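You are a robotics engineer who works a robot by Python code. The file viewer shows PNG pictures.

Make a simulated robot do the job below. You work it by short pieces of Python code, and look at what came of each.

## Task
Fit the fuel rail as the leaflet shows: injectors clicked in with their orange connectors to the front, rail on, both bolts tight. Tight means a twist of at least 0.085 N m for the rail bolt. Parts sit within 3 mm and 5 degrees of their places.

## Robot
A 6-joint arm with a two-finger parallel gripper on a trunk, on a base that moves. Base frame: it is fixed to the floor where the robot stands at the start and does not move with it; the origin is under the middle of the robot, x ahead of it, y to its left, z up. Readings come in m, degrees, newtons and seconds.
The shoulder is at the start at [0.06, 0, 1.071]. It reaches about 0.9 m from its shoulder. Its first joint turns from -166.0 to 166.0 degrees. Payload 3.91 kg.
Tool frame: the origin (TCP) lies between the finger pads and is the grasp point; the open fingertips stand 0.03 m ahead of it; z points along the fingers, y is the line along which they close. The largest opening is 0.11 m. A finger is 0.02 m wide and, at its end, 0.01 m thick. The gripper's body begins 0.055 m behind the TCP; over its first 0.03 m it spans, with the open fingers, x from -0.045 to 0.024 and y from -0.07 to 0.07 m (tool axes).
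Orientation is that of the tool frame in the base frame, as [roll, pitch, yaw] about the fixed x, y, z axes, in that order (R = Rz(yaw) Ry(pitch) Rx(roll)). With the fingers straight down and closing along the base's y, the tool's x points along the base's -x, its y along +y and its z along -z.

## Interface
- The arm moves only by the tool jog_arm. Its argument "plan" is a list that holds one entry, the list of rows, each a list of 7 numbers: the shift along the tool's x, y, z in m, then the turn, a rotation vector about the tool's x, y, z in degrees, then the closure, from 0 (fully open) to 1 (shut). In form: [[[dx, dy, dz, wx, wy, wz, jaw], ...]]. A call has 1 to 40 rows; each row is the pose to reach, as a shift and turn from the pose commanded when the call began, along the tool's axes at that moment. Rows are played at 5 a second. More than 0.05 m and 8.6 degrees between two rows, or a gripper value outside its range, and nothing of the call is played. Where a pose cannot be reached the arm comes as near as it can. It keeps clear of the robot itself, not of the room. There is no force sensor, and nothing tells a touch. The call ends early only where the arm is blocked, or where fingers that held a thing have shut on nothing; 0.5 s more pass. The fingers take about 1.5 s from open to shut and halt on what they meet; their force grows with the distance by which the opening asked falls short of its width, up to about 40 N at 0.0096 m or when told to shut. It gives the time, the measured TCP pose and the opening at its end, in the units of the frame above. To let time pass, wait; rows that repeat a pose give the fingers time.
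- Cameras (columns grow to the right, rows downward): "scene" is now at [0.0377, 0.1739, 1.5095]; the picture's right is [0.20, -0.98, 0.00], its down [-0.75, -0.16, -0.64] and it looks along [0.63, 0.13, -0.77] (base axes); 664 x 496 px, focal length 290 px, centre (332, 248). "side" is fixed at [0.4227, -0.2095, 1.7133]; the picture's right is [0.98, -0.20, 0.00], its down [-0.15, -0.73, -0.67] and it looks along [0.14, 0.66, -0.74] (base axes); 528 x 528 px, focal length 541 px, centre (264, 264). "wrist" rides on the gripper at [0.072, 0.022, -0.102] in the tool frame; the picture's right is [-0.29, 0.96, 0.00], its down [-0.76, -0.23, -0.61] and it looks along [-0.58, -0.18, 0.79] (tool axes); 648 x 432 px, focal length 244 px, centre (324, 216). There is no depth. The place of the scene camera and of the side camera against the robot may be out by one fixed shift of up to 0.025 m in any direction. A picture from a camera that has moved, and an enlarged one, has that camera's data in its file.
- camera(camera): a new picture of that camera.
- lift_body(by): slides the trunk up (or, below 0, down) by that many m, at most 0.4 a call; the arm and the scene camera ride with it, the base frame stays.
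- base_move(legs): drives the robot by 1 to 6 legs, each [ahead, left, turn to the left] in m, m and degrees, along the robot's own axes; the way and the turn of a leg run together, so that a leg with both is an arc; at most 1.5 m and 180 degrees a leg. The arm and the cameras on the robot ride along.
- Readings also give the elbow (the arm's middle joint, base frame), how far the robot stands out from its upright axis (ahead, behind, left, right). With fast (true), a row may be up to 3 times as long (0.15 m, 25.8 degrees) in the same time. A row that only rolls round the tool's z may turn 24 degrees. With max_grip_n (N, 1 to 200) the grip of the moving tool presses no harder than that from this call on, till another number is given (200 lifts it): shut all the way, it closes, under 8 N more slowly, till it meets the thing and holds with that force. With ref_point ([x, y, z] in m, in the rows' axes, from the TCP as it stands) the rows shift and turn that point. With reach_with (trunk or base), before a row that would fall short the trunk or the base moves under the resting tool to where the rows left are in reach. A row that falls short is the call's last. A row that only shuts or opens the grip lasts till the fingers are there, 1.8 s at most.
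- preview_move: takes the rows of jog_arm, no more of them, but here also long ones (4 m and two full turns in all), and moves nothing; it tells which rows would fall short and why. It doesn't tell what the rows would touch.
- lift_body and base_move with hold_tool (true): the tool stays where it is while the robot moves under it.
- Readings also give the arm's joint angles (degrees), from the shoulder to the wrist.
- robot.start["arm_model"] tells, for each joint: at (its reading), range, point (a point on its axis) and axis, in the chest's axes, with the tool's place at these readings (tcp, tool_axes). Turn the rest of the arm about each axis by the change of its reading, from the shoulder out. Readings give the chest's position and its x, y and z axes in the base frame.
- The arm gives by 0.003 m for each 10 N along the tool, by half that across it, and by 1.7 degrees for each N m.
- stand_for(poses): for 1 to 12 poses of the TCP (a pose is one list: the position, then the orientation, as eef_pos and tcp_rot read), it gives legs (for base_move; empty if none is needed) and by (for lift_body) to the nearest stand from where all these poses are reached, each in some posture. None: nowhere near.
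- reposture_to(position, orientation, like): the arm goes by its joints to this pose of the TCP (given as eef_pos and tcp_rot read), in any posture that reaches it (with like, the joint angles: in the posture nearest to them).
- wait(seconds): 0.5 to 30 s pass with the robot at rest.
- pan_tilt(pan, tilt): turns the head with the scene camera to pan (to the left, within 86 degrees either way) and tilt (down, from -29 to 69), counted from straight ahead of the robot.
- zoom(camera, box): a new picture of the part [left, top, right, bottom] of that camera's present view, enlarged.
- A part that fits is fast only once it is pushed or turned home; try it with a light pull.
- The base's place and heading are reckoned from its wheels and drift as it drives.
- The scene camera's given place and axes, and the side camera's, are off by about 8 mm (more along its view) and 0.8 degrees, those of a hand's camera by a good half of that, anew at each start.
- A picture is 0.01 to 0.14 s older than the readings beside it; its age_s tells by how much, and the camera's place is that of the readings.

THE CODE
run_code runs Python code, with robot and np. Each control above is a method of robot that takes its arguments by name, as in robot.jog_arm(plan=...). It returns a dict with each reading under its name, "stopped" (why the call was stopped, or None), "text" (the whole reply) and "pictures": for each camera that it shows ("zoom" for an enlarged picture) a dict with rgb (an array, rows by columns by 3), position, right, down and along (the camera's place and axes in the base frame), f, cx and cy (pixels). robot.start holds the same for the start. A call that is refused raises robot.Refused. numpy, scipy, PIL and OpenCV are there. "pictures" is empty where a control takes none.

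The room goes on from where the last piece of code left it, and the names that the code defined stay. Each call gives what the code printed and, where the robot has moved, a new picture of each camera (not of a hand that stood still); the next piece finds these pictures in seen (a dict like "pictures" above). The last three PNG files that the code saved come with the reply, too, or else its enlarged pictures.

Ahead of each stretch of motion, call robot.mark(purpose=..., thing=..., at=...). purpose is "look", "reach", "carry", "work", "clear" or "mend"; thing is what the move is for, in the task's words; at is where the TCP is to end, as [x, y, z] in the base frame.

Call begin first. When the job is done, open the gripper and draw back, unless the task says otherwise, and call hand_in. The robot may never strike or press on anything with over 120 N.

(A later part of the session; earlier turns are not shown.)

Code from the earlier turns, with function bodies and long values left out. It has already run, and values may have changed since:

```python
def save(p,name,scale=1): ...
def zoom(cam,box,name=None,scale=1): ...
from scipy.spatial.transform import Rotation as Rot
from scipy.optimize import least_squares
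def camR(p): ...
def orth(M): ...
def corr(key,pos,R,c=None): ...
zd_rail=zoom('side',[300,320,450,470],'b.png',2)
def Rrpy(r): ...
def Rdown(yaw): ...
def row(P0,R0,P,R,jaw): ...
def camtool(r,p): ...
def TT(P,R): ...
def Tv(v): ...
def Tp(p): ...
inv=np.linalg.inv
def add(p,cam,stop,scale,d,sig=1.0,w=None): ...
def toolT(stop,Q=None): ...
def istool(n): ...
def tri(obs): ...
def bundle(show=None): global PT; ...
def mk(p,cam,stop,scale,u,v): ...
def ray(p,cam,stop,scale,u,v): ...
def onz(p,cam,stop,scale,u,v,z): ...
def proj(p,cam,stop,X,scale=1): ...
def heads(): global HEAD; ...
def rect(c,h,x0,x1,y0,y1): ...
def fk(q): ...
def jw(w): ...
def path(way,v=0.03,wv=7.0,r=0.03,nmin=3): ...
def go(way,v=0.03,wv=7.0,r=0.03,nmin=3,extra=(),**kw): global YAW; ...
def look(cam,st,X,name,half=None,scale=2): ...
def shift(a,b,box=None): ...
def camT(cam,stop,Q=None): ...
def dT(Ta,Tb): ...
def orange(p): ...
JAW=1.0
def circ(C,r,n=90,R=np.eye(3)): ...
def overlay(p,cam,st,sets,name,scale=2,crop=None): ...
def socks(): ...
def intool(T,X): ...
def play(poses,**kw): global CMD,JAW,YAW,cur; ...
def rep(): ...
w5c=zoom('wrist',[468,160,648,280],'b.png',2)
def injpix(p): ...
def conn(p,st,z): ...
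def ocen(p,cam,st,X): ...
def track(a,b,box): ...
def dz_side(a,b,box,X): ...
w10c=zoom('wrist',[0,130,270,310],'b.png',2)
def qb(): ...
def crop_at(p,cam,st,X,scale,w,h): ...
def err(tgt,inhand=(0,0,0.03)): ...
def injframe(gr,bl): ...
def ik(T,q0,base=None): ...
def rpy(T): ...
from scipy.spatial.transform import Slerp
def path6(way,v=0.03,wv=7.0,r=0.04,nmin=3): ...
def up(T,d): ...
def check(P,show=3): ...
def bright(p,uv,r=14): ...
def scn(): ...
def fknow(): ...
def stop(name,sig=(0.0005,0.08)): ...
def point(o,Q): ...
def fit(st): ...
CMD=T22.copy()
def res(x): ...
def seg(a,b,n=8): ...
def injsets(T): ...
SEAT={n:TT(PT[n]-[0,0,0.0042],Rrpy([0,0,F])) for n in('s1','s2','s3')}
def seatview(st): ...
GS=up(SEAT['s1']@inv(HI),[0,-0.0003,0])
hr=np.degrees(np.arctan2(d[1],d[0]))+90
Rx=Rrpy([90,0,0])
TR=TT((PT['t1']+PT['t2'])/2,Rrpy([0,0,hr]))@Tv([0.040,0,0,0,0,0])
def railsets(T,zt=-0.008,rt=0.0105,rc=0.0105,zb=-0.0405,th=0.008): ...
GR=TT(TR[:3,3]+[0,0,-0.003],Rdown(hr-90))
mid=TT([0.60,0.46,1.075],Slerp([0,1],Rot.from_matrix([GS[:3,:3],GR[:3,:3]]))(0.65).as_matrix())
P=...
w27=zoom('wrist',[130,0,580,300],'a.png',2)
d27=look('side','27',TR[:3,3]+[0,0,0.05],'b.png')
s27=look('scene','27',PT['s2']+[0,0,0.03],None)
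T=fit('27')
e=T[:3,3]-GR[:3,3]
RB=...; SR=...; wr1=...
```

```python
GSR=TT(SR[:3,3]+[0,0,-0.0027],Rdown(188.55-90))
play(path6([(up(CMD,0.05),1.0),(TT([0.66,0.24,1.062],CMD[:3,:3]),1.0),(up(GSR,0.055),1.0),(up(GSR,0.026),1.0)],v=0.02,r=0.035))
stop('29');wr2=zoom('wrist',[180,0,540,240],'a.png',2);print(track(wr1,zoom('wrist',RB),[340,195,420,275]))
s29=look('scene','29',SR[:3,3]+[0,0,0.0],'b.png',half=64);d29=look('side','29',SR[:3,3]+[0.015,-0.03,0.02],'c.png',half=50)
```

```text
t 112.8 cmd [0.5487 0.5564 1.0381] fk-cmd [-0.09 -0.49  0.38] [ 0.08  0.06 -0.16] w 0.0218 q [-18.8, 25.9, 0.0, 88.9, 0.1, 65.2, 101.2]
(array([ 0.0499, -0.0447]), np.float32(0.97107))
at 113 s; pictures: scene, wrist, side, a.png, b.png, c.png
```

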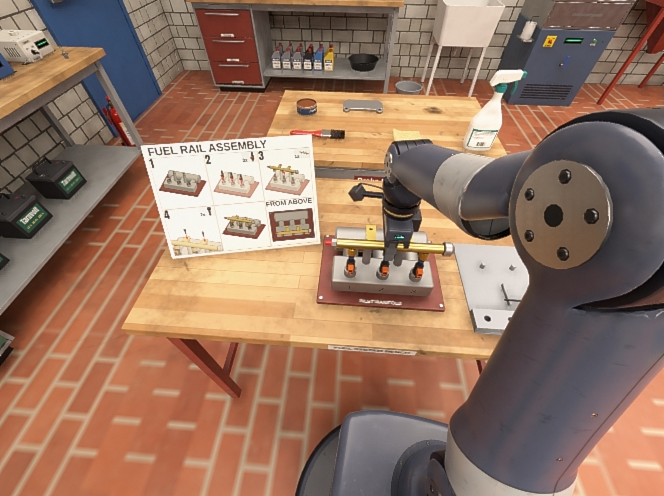

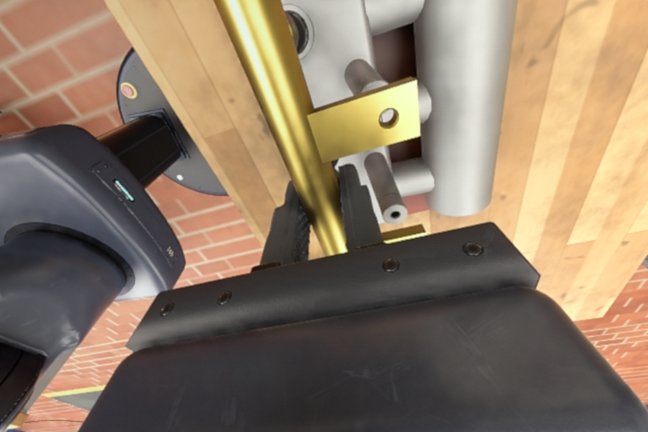

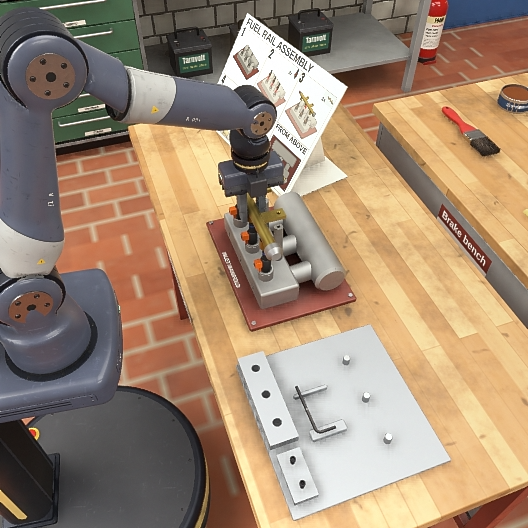

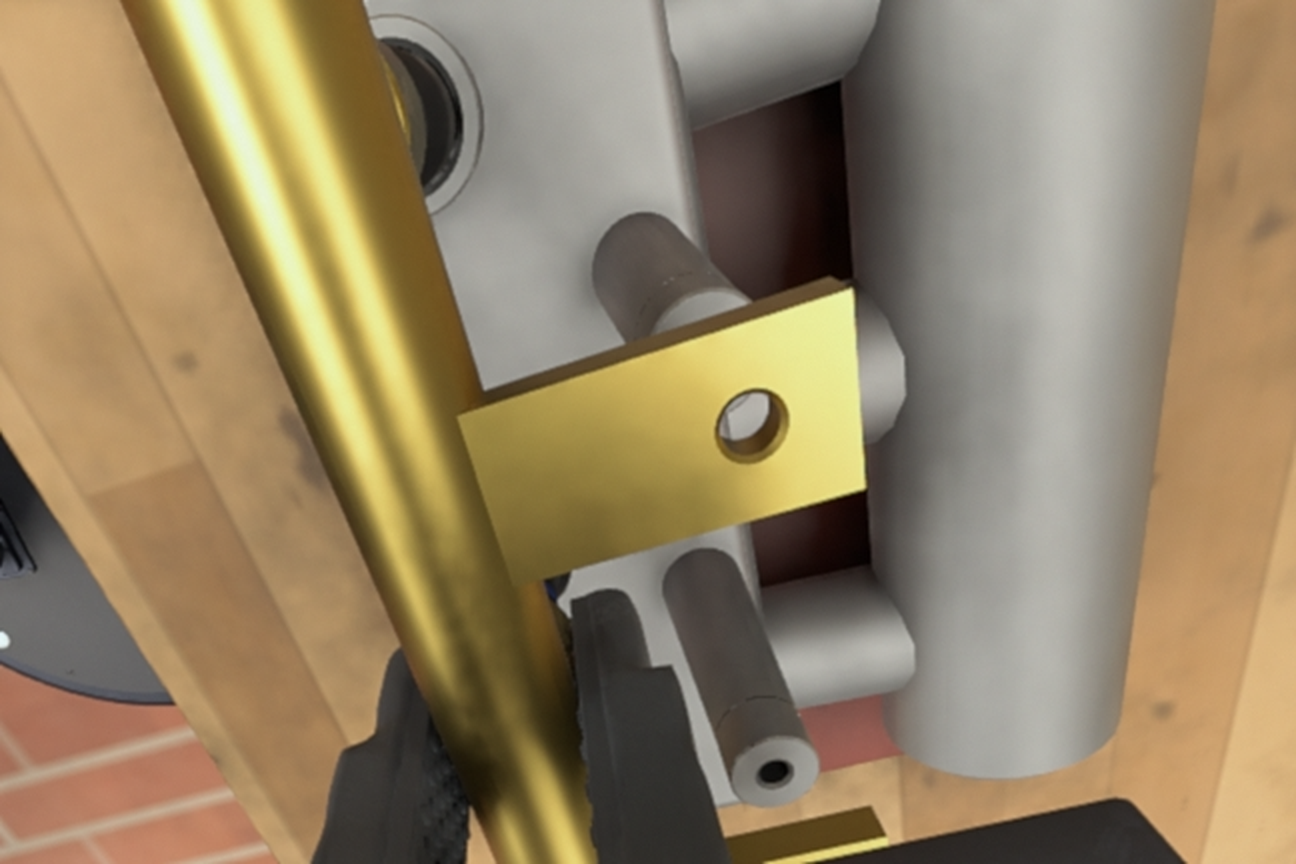

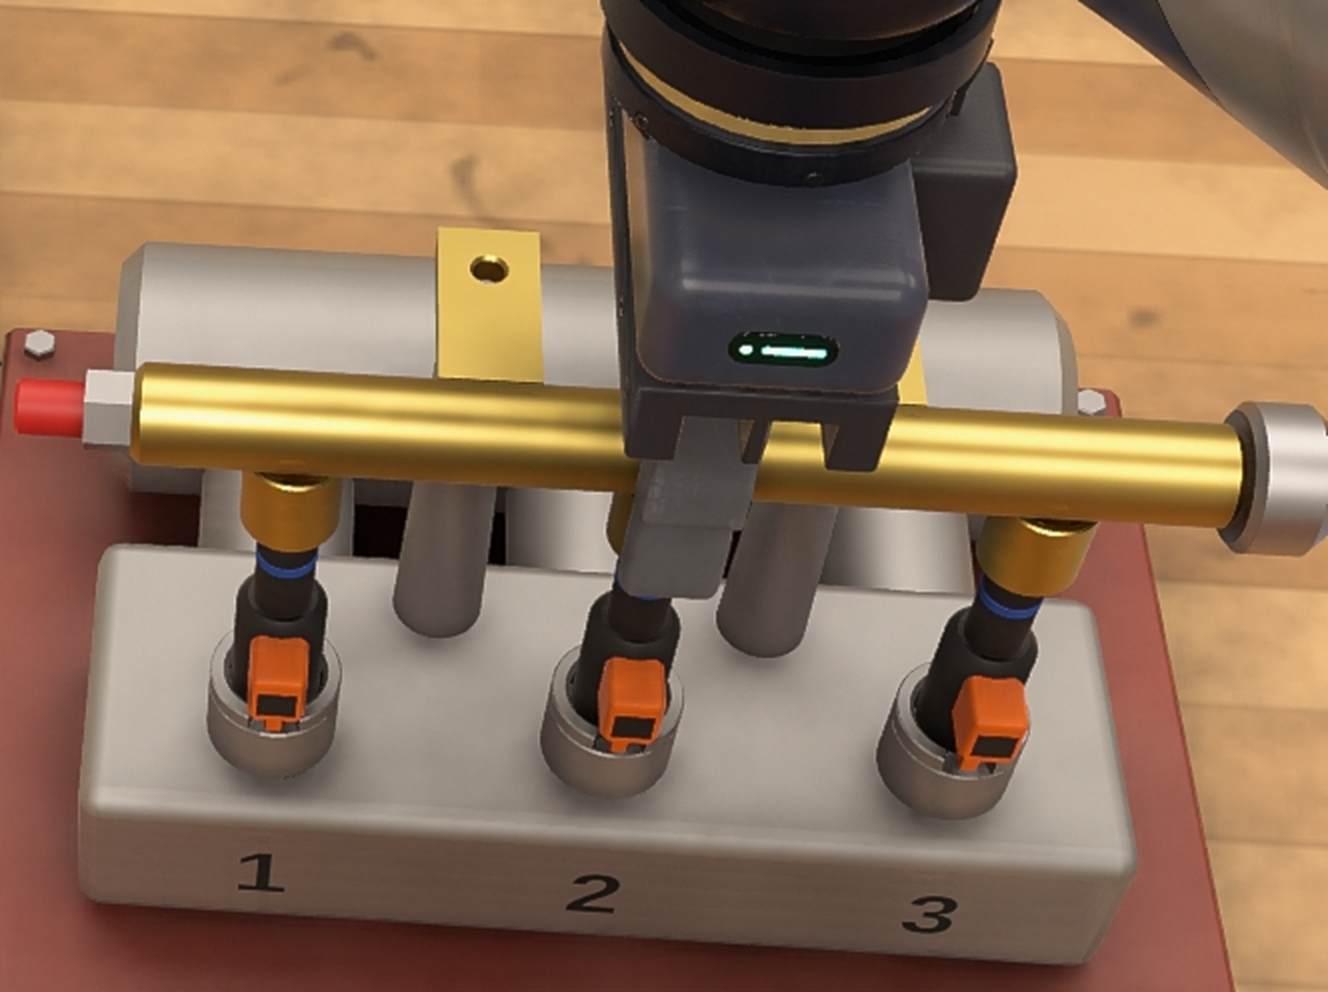

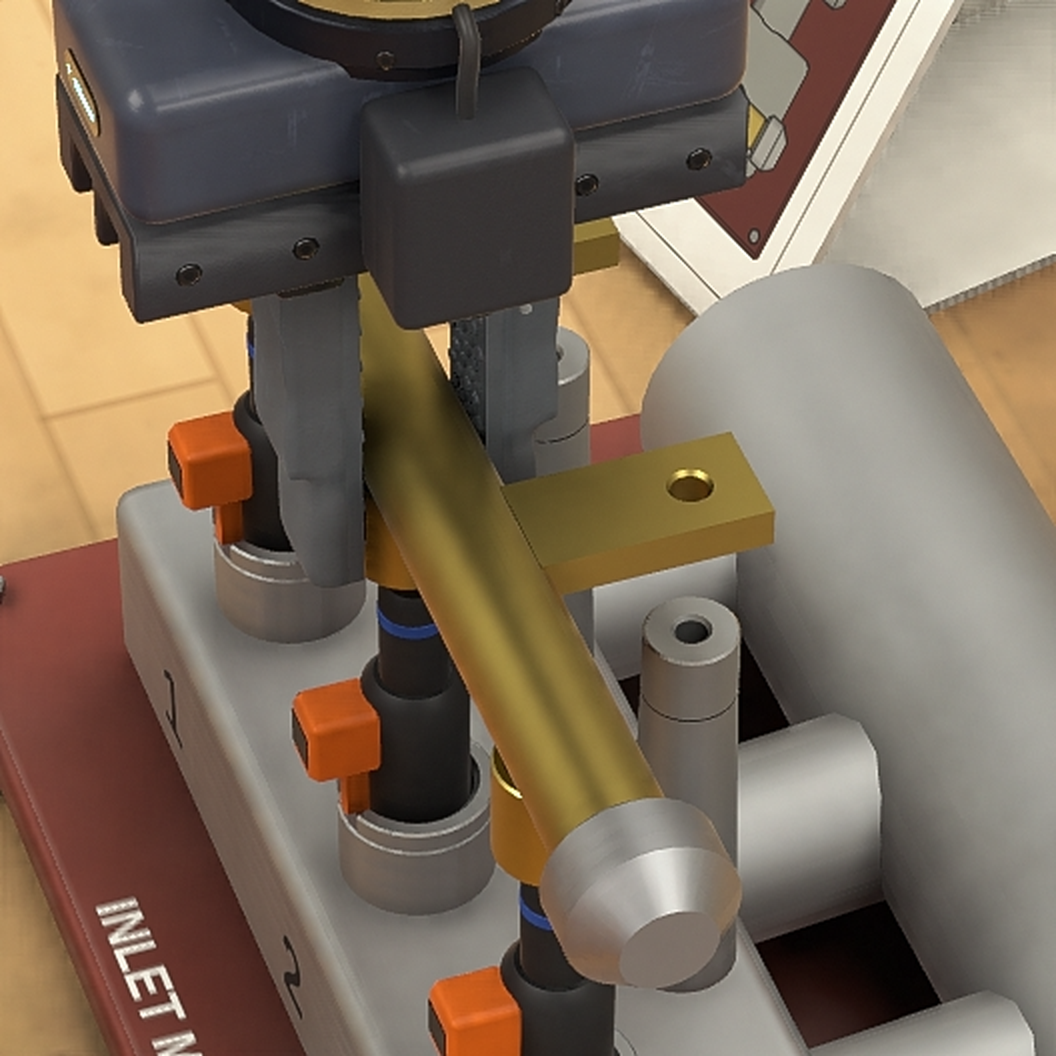

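```python
add(d29,'side','29',2,dict(g5=(699,159),g6=(586,184),g7=(305,249),g8=(189,274)),1.5);add(wr2,'wrist','29',2,dict(p2=(775,771)))
T29=fit('29')
RO=[(wr2,'wrist',752,426,[-.04,-.04,0]),(wr2,'wrist',853,289,[-.051,-.051,0]),(wr2,'wrist',866,488,[-.051,-.029,0]),(wr2,'wrist',887,839,[-.051,.029,0]),
(s29,'scene',490,268,[-.04,-.04,0]),(s29,'scene',439,227,[-.051,-.051,0]),(s29,'scene',540,233,[-.051,-.029,0]),
(d29,'side',690,485,[-.04,.04,0]),(d29,'side',731,432,[-.051,.029,0]),(d29,'side',775,511,[-.051,.051,0]),(d29,'side',775,541,[-.051,.051,-.008]),(d29,'side',619,234,[-.051,-.029,0]),
(wr2,'wrist',457,416,[None,-.051,0]),(wr2,'wrist',513,584,[None,-.029,0]),(d29,'side',501,487,[None,.029,0]),(d29,'side',542,570,[None,.051,0])]
def res(x):
    T=up(SR,0.026)@Tv(x[:6]);return np.concatenate([(proj(p,cam,'29',(T@np.array([x[6] if X[0] is None else X[0],X[1],X[2],1]))[:3],2)-[u,v])*(0.5 if cam=='wrist' else 1) for p,cam,u,v,X in RO])
r=least_squares(res,[0]*6+[-0.007],x_scale=0.001);print(np.round(r.fun,1),r.x[6])
TRn=up(SR,0.026)@Tv(r.x[:6]);print(dT(TRn,SR));HR=inv(T29)@TRn;print(HR)
Ti=up(SR,TRn[2,3]-SR[2,3])
overlay(s29,'scene','29',railsets(Ti,rc=0.0102,rt=0.011),'a.png',2,(0,200,1328,700));overlay(d29,'side','29',railsets(Ti,rc=0.0102,rt=0.011),'b.png',2,(150,200,850,1056))
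```

```text
res [ 0.1  0.5 -0.1  0.8  0.6 -0.6 -0.2  0.3 -0.5  0.5  0.4 -1.7 -1.7 -0.1 -0.4  0.1]
tool-fk (array([-0.88,  0.06,  0.86]), array([-0.03, -0.01, -0.01])) tool-cmd (array([-0.97, -0.43,  1.24]), array([ 0.05,  0.04, -0.17]))
[ 3.  -0.  -2.1  1.2 -1.7  0.9 -0.2  0.4 -1.3 -1.1 -1.   0.3 -1.3 -0.7  4.1 -0.2 -1.1 -0.7 -0.8 -1.3 -1.6  1.8 -0.3  0.4  1.  -0.4  0.9  0.8 -0.8  2.  -0.3
 -1. ] -0.0073077247742326205
(array([-0.33,  0.16, 26.93]), array([-0.39, -1.07, -0.14]))
[[-0.0005 -0.9999  0.0104  0.0005]
 [-0.9998  0.0004 -0.018   0.0007]
 [ 0.018  -0.0104 -0.9998 -0.0024]
 [ 0.      0.      0.      1.    ]]
at 113 s; pictures: a.png, b.png
```

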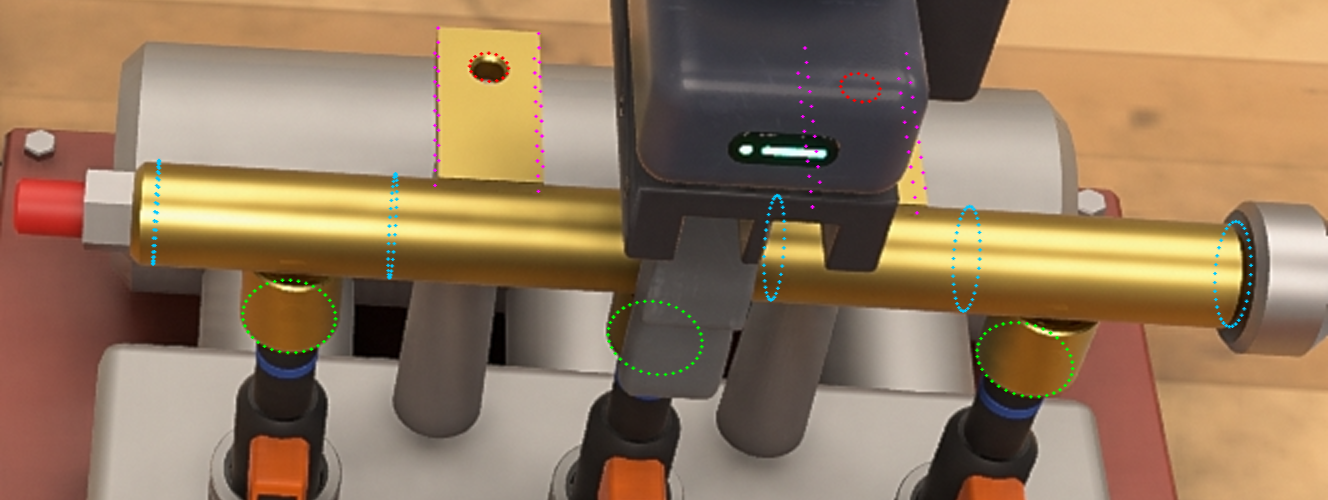

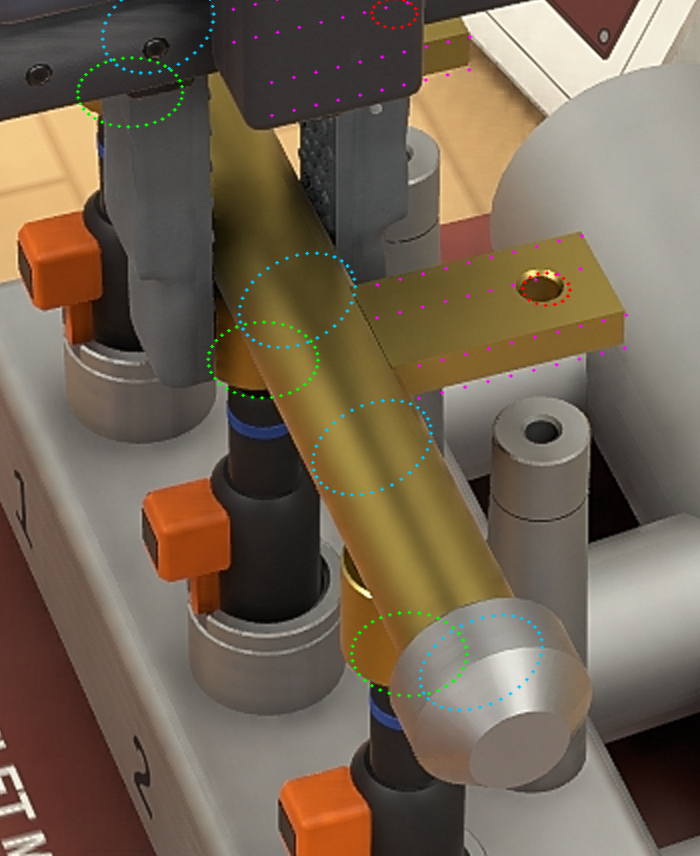

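```python
piv=(TRn@[0,0,-0.041,1])[:3];print((piv-SR[:3,3])*1000)
def rot_about(T,piv,rv): 
    R=Rot.from_rotvec(np.radians(rv)).as_matrix();return TT(piv-R@piv,R)@T
Gd=up(rot_about(CMD,piv,[0.25,0.75,0.12]),[-0.0001,0.0001,-0.0262])
robot.mark(purpose='work',thing='fuel rail',at=[float(v) for v in Gd[:3,3]])
play(path6([(up(Gd,0.021),1.0),(up(Gd,-0.002),1.0)],v=0.004,r=0.003))
def railview(st):
    stop(st);print(dT(toolT(st)@HR,SR))
    s_=look('scene',st,SR[:3,3],None,half=64);d_=look('side',st,SR[:3,3]+[0.015,-0.03,0.0],None)
    overlay(s_,'scene',st,railsets(SR,rc=0.0102,rt=0.011),'a.png',2,(0,250,1328,850));overlay(d_,'side',st,railsets(SR,rc=0.0102,rt=0.011),'b.png',2)
    print(track(wr1,zoom('wrist',RB),[340,195,420,275]));return s_,d_
s30,d30=railview('30')
```

```text
[  0.4294  -0.1233 -14.0573]
t 115.0 cmd [0.5491 0.5563 1.0099] fk-cmd [0.51 0.22 2.43] [-0.38 -0.36 -0.24] w 0.0218 q [-18.9, 28.5, 0.0, 90.3, 0.0, 61.6, 101.3]
(array([ 1.54,  0.74, -0.09]), array([-0.57, -0.72, -0.09]))
(array([0.1719, 0.2149]), np.float32(0.775796))
at 115 s; pictures: scene, wrist, side, a.png, b.png
```

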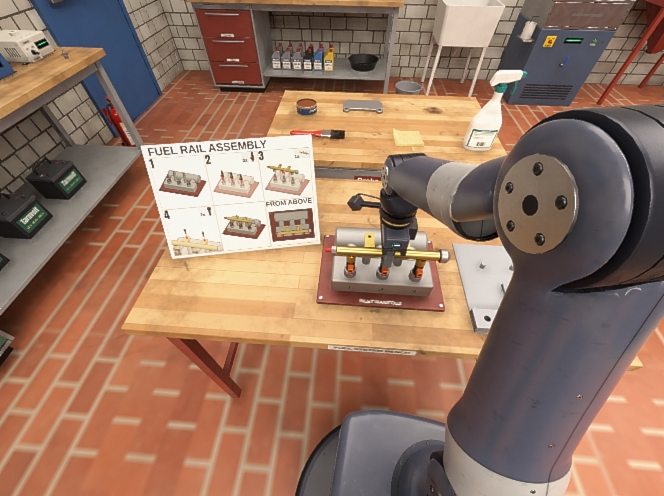

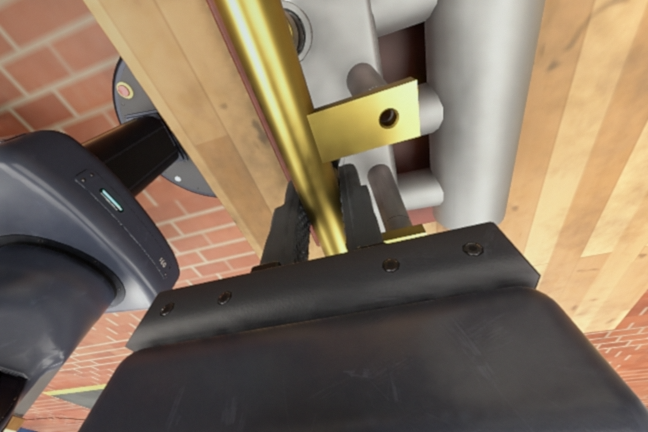

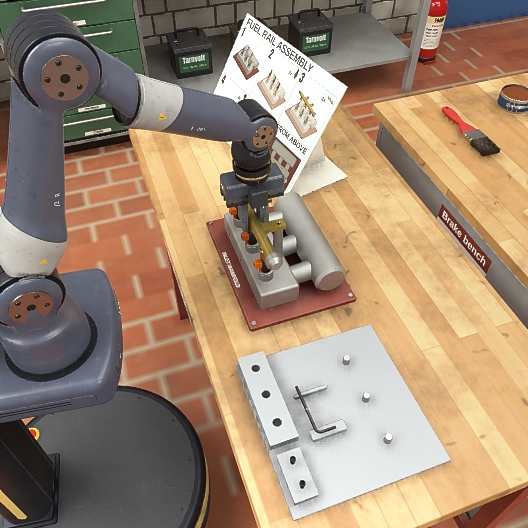

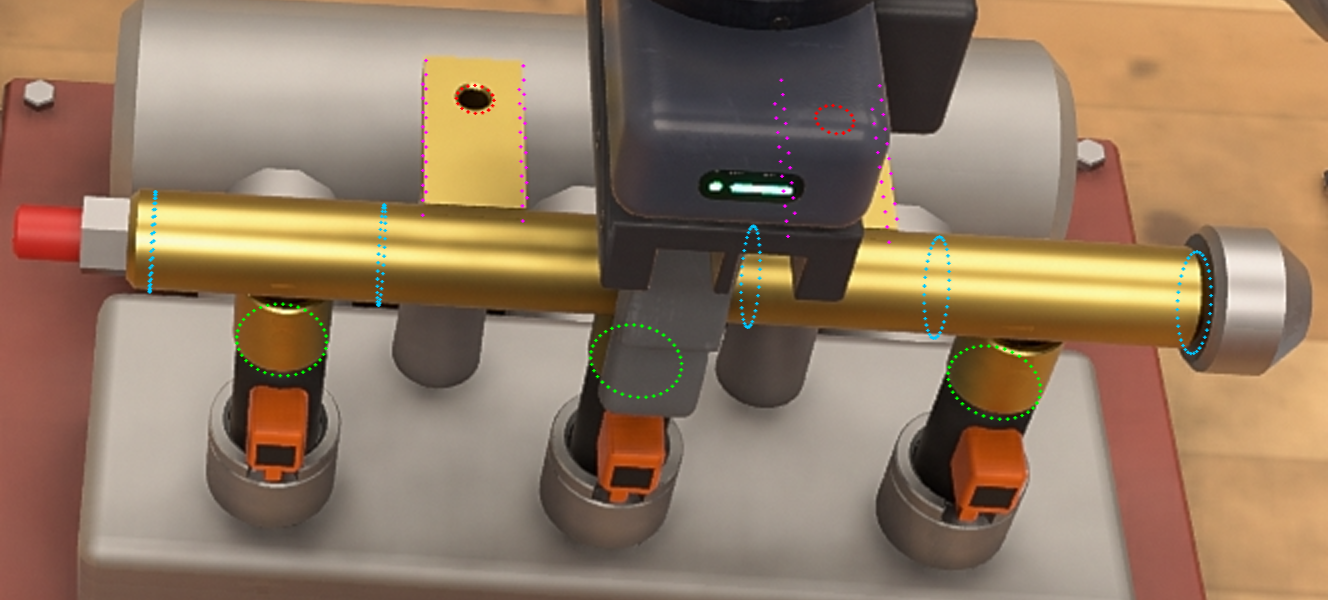

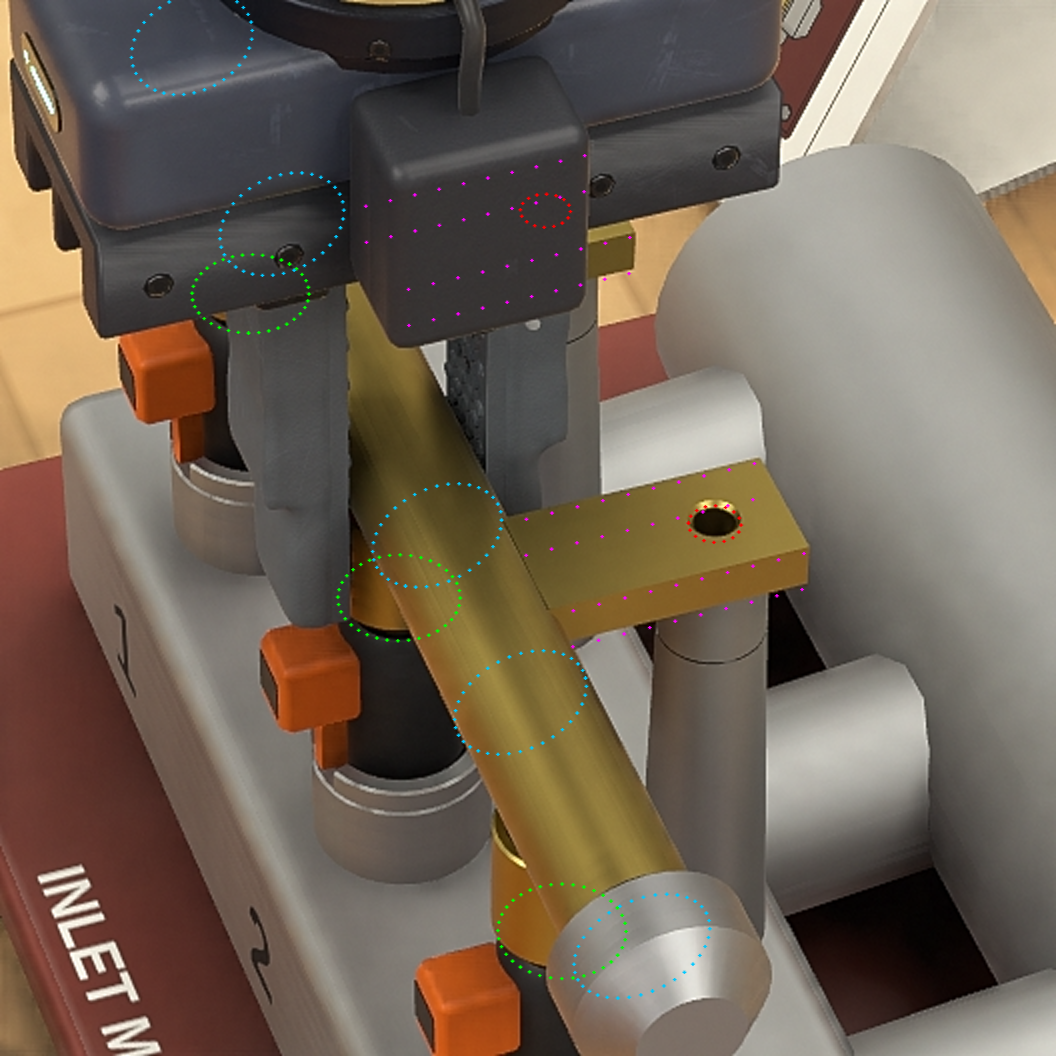

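```python
Gd=up(Gd,[-0.0003,-0.0002,0])
play(path6([(up(Gd,-0.0075),1.0)]))
s31,d31=railview('31');TB=[330,225,410,300];print(dz_side(d30,d31,TB,SR[:3,3]))
zoom('wrist',[334,80,442,152],'c.png',1.2);
```

```text
t 115.8 cmd [0.5488 0.5561 1.0044] fk-cmd [ 0.31 -0.23  7.08] [-0.18 -0.65 -0.19] w 0.0218 q [-18.8, 28.5, 0.0, 90.6, 0.1, 61.0, 101.1]
(array([ 1.03,  0.09, -0.93]), array([-0.37, -1.01, -0.04]))
(array([-0.0972,  0.2683]), np.float32(0.77515507))
(-0.48, 0.03, 0.99)
at 116 s; pictures: scene, wrist, side, a.png, b.png, c.png
```

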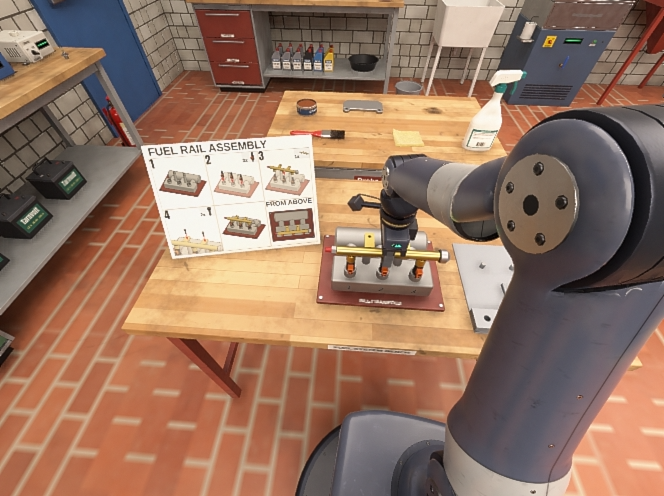

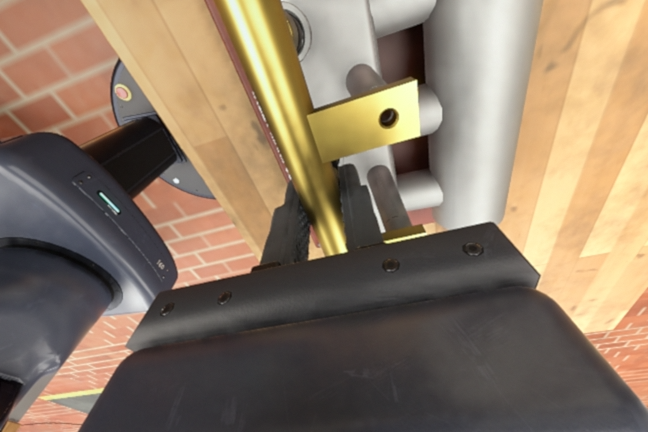

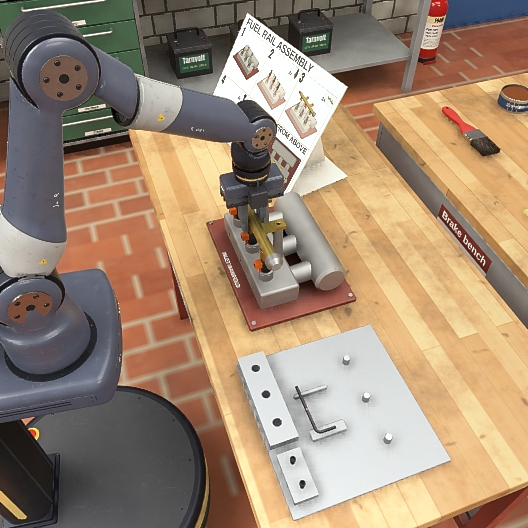

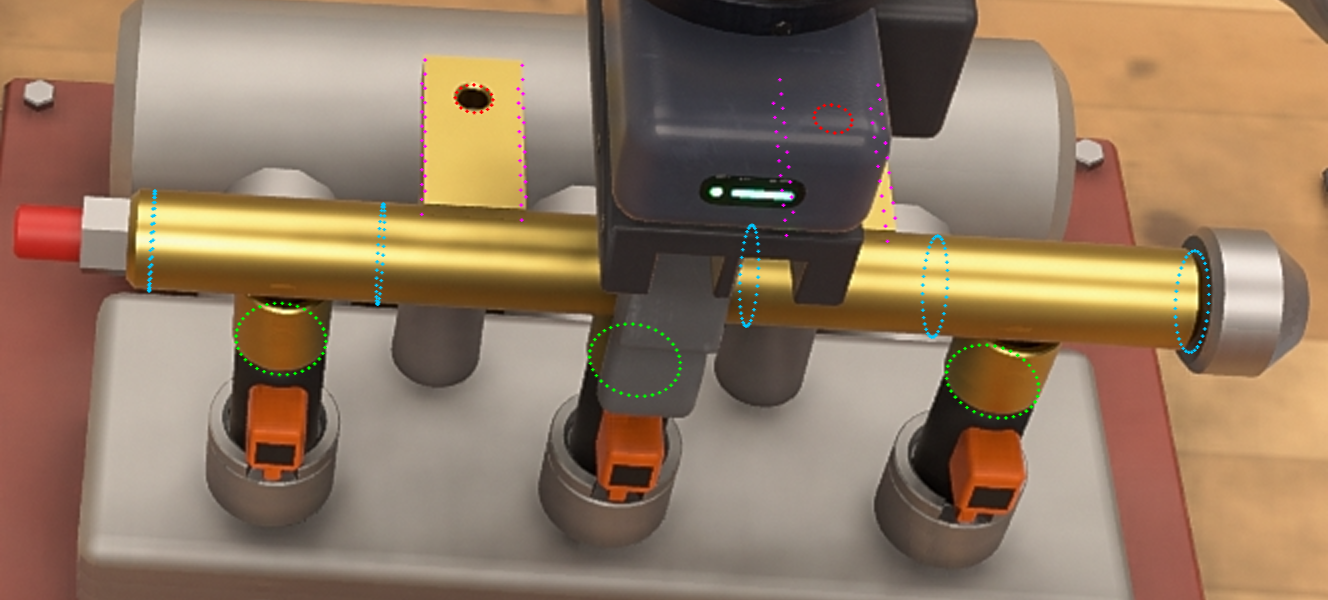

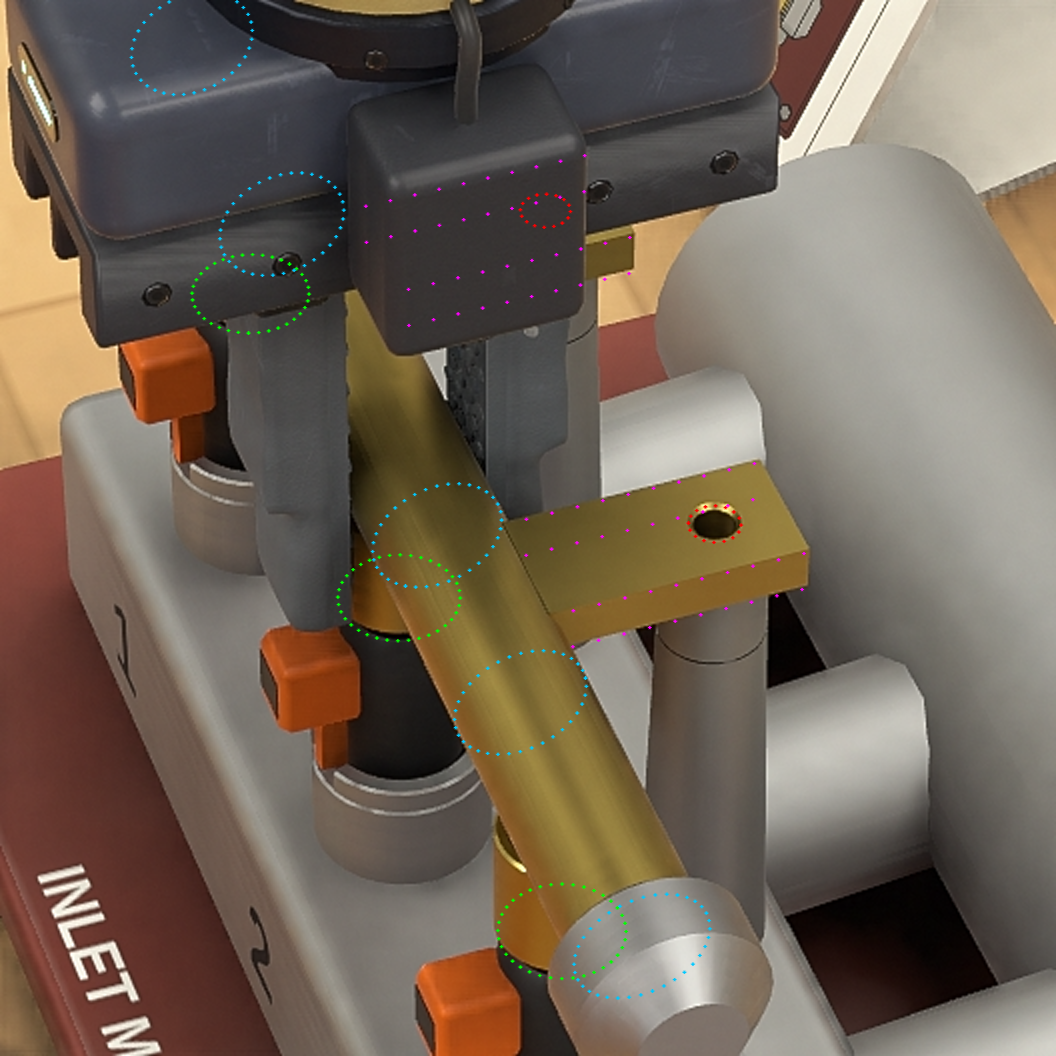

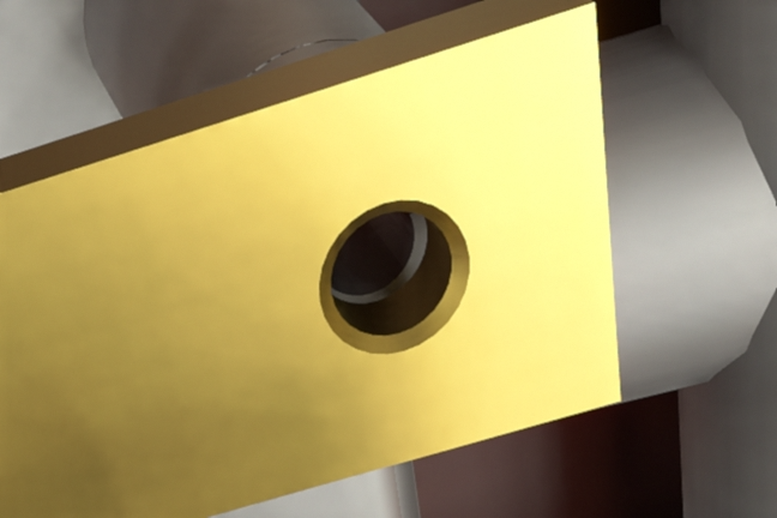

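```python
play(path6([(up(Gd,0.0025),1.0)]))
s32,d32=railview('32');print(dz_side(d31,d32,TB,SR[:3,3]),dz_side(d31,d32,[280,440,385,520],SR[:3,3]))
```

```text
t 116.7 cmd [0.5488 0.5561 1.0144] fk-cmd [ 1.18  0.13 -0.06] [-0.08 -0.12 -0.23] w 0.0218 q [-18.7, 28.3, 0.0, 90.1, 0.4, 62.1, 100.9]
(array([1.93, 0.45, 1.92]), array([-0.27, -0.48, -0.08]))
(array([-0.0647,  0.2369]), np.float32(0.7765102))
(0.96, 0.22, 0.99) (1.28, 0.14, 0.99)
at 117 s; pictures: scene, wrist, side, a.png, b.png
```

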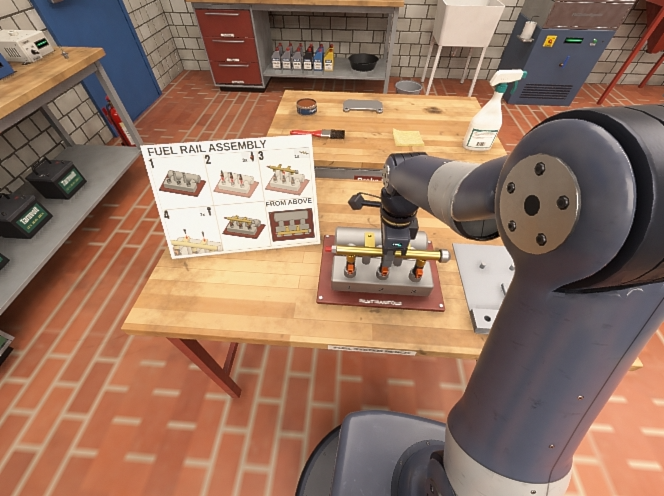

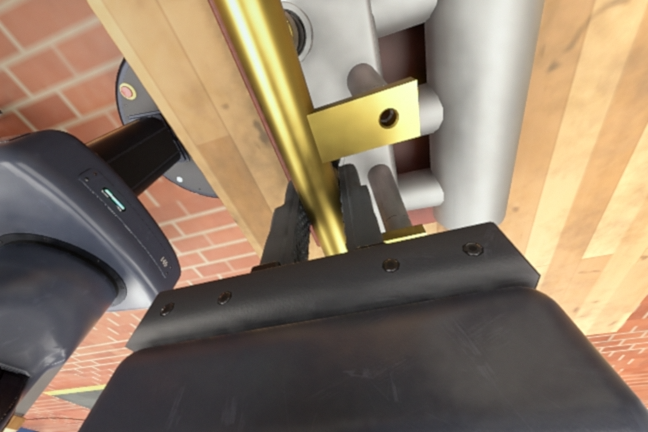

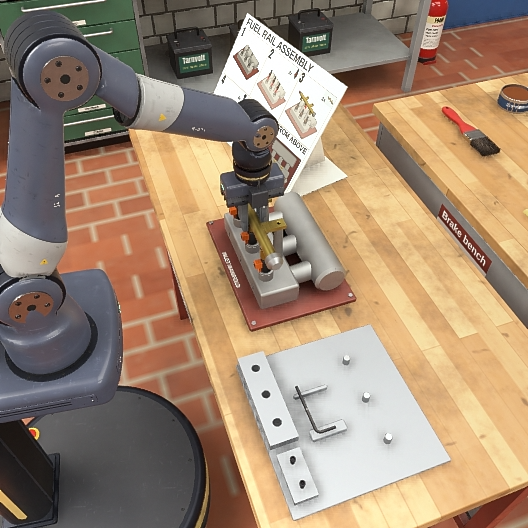

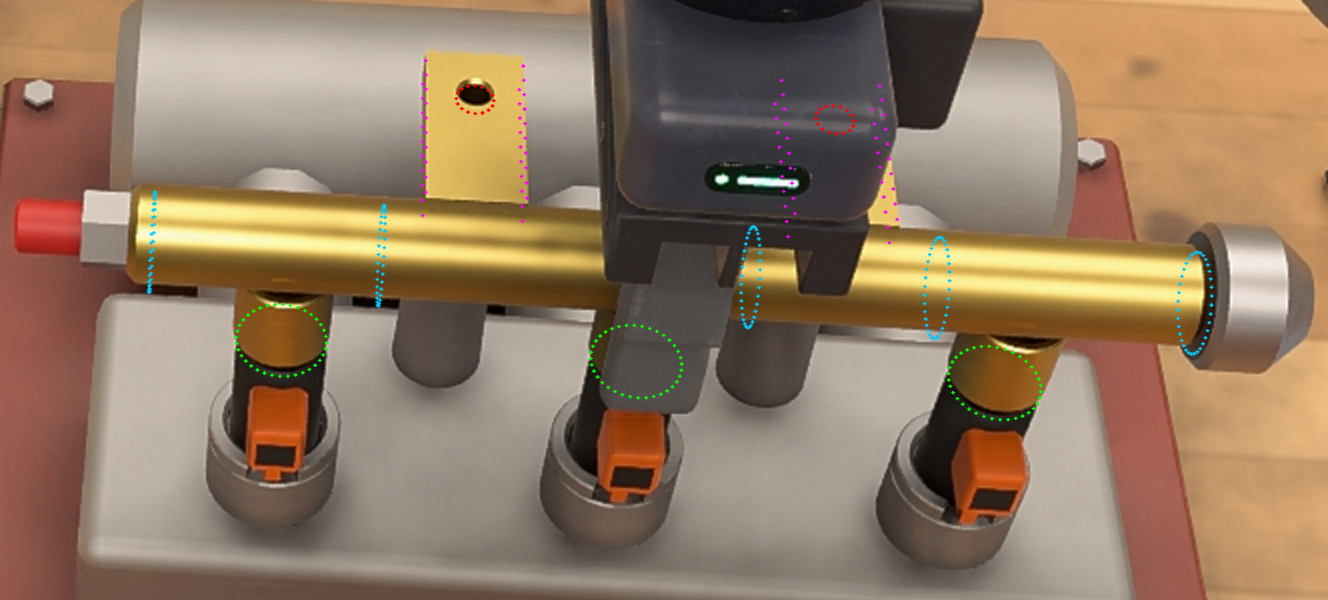

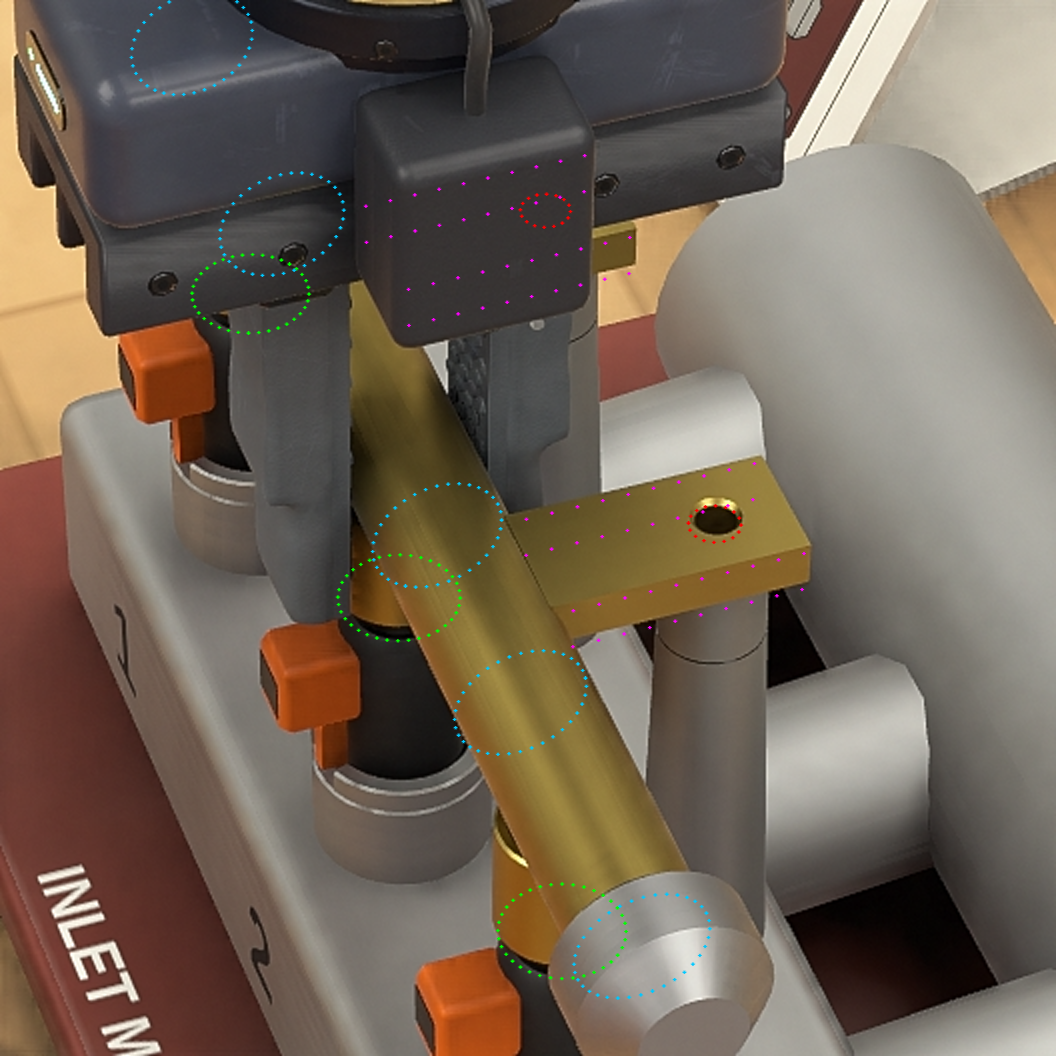

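```python
Gd=up(Gd,[-0.0003,0,0])
play(path6([(up(Gd,-0.0115),1.0)],nmin=4),max_grip_n=28)
s33,d33=railview('33');print(dz_side(d31,d33,TB,SR[:3,3]),dz_side(d31,d33,[280,440,385,520],SR[:3,3]))
play(path6([(up(Gd,0.0018),1.0)],nmin=4))
s34,d34=railview('34');print(dz_side(d31,d34,TB,SR[:3,3]),dz_side(d31,d34,[280,440,385,520],SR[:3,3]))
```

```text
t 117.9 cmd [0.5485 0.5561 1.0004] fk-cmd [0.89 0.37 9.87] [-0.1  -0.85 -0.09] w 0.0219 q [-18.9, 28.6, 0.0, 90.7, 0.1, 60.6, 101.1]
(array([ 1.31,  0.69, -2.13]), array([-0.29, -1.21,  0.05]))
(array([2.043 , 3.9949]), np.float32(0.7827527))
(-0.0, 0.02, 1.0) (-0.1, 0.05, 0.99)
t 118.9 cmd [0.5485 0.5561 1.0137] fk-cmd [ 0.44  0.34 -1.3 ] [-0.27  0.13 -0.18] w 0.0218 q [-18.8, 28.5, 0.0, 90.2, 0.3, 62.1, 101.0]
(array([ 0.9 ,  0.67, -0.02]), array([-0.45, -0.23, -0.03]))
(array([1.9505, 3.9614]), np.float32(0.7807318))
(1.17, 0.24, 0.97) (1.73, 0.08, 0.99)
at 119 s; pictures: scene, wrist, side, a.png, b.png
```

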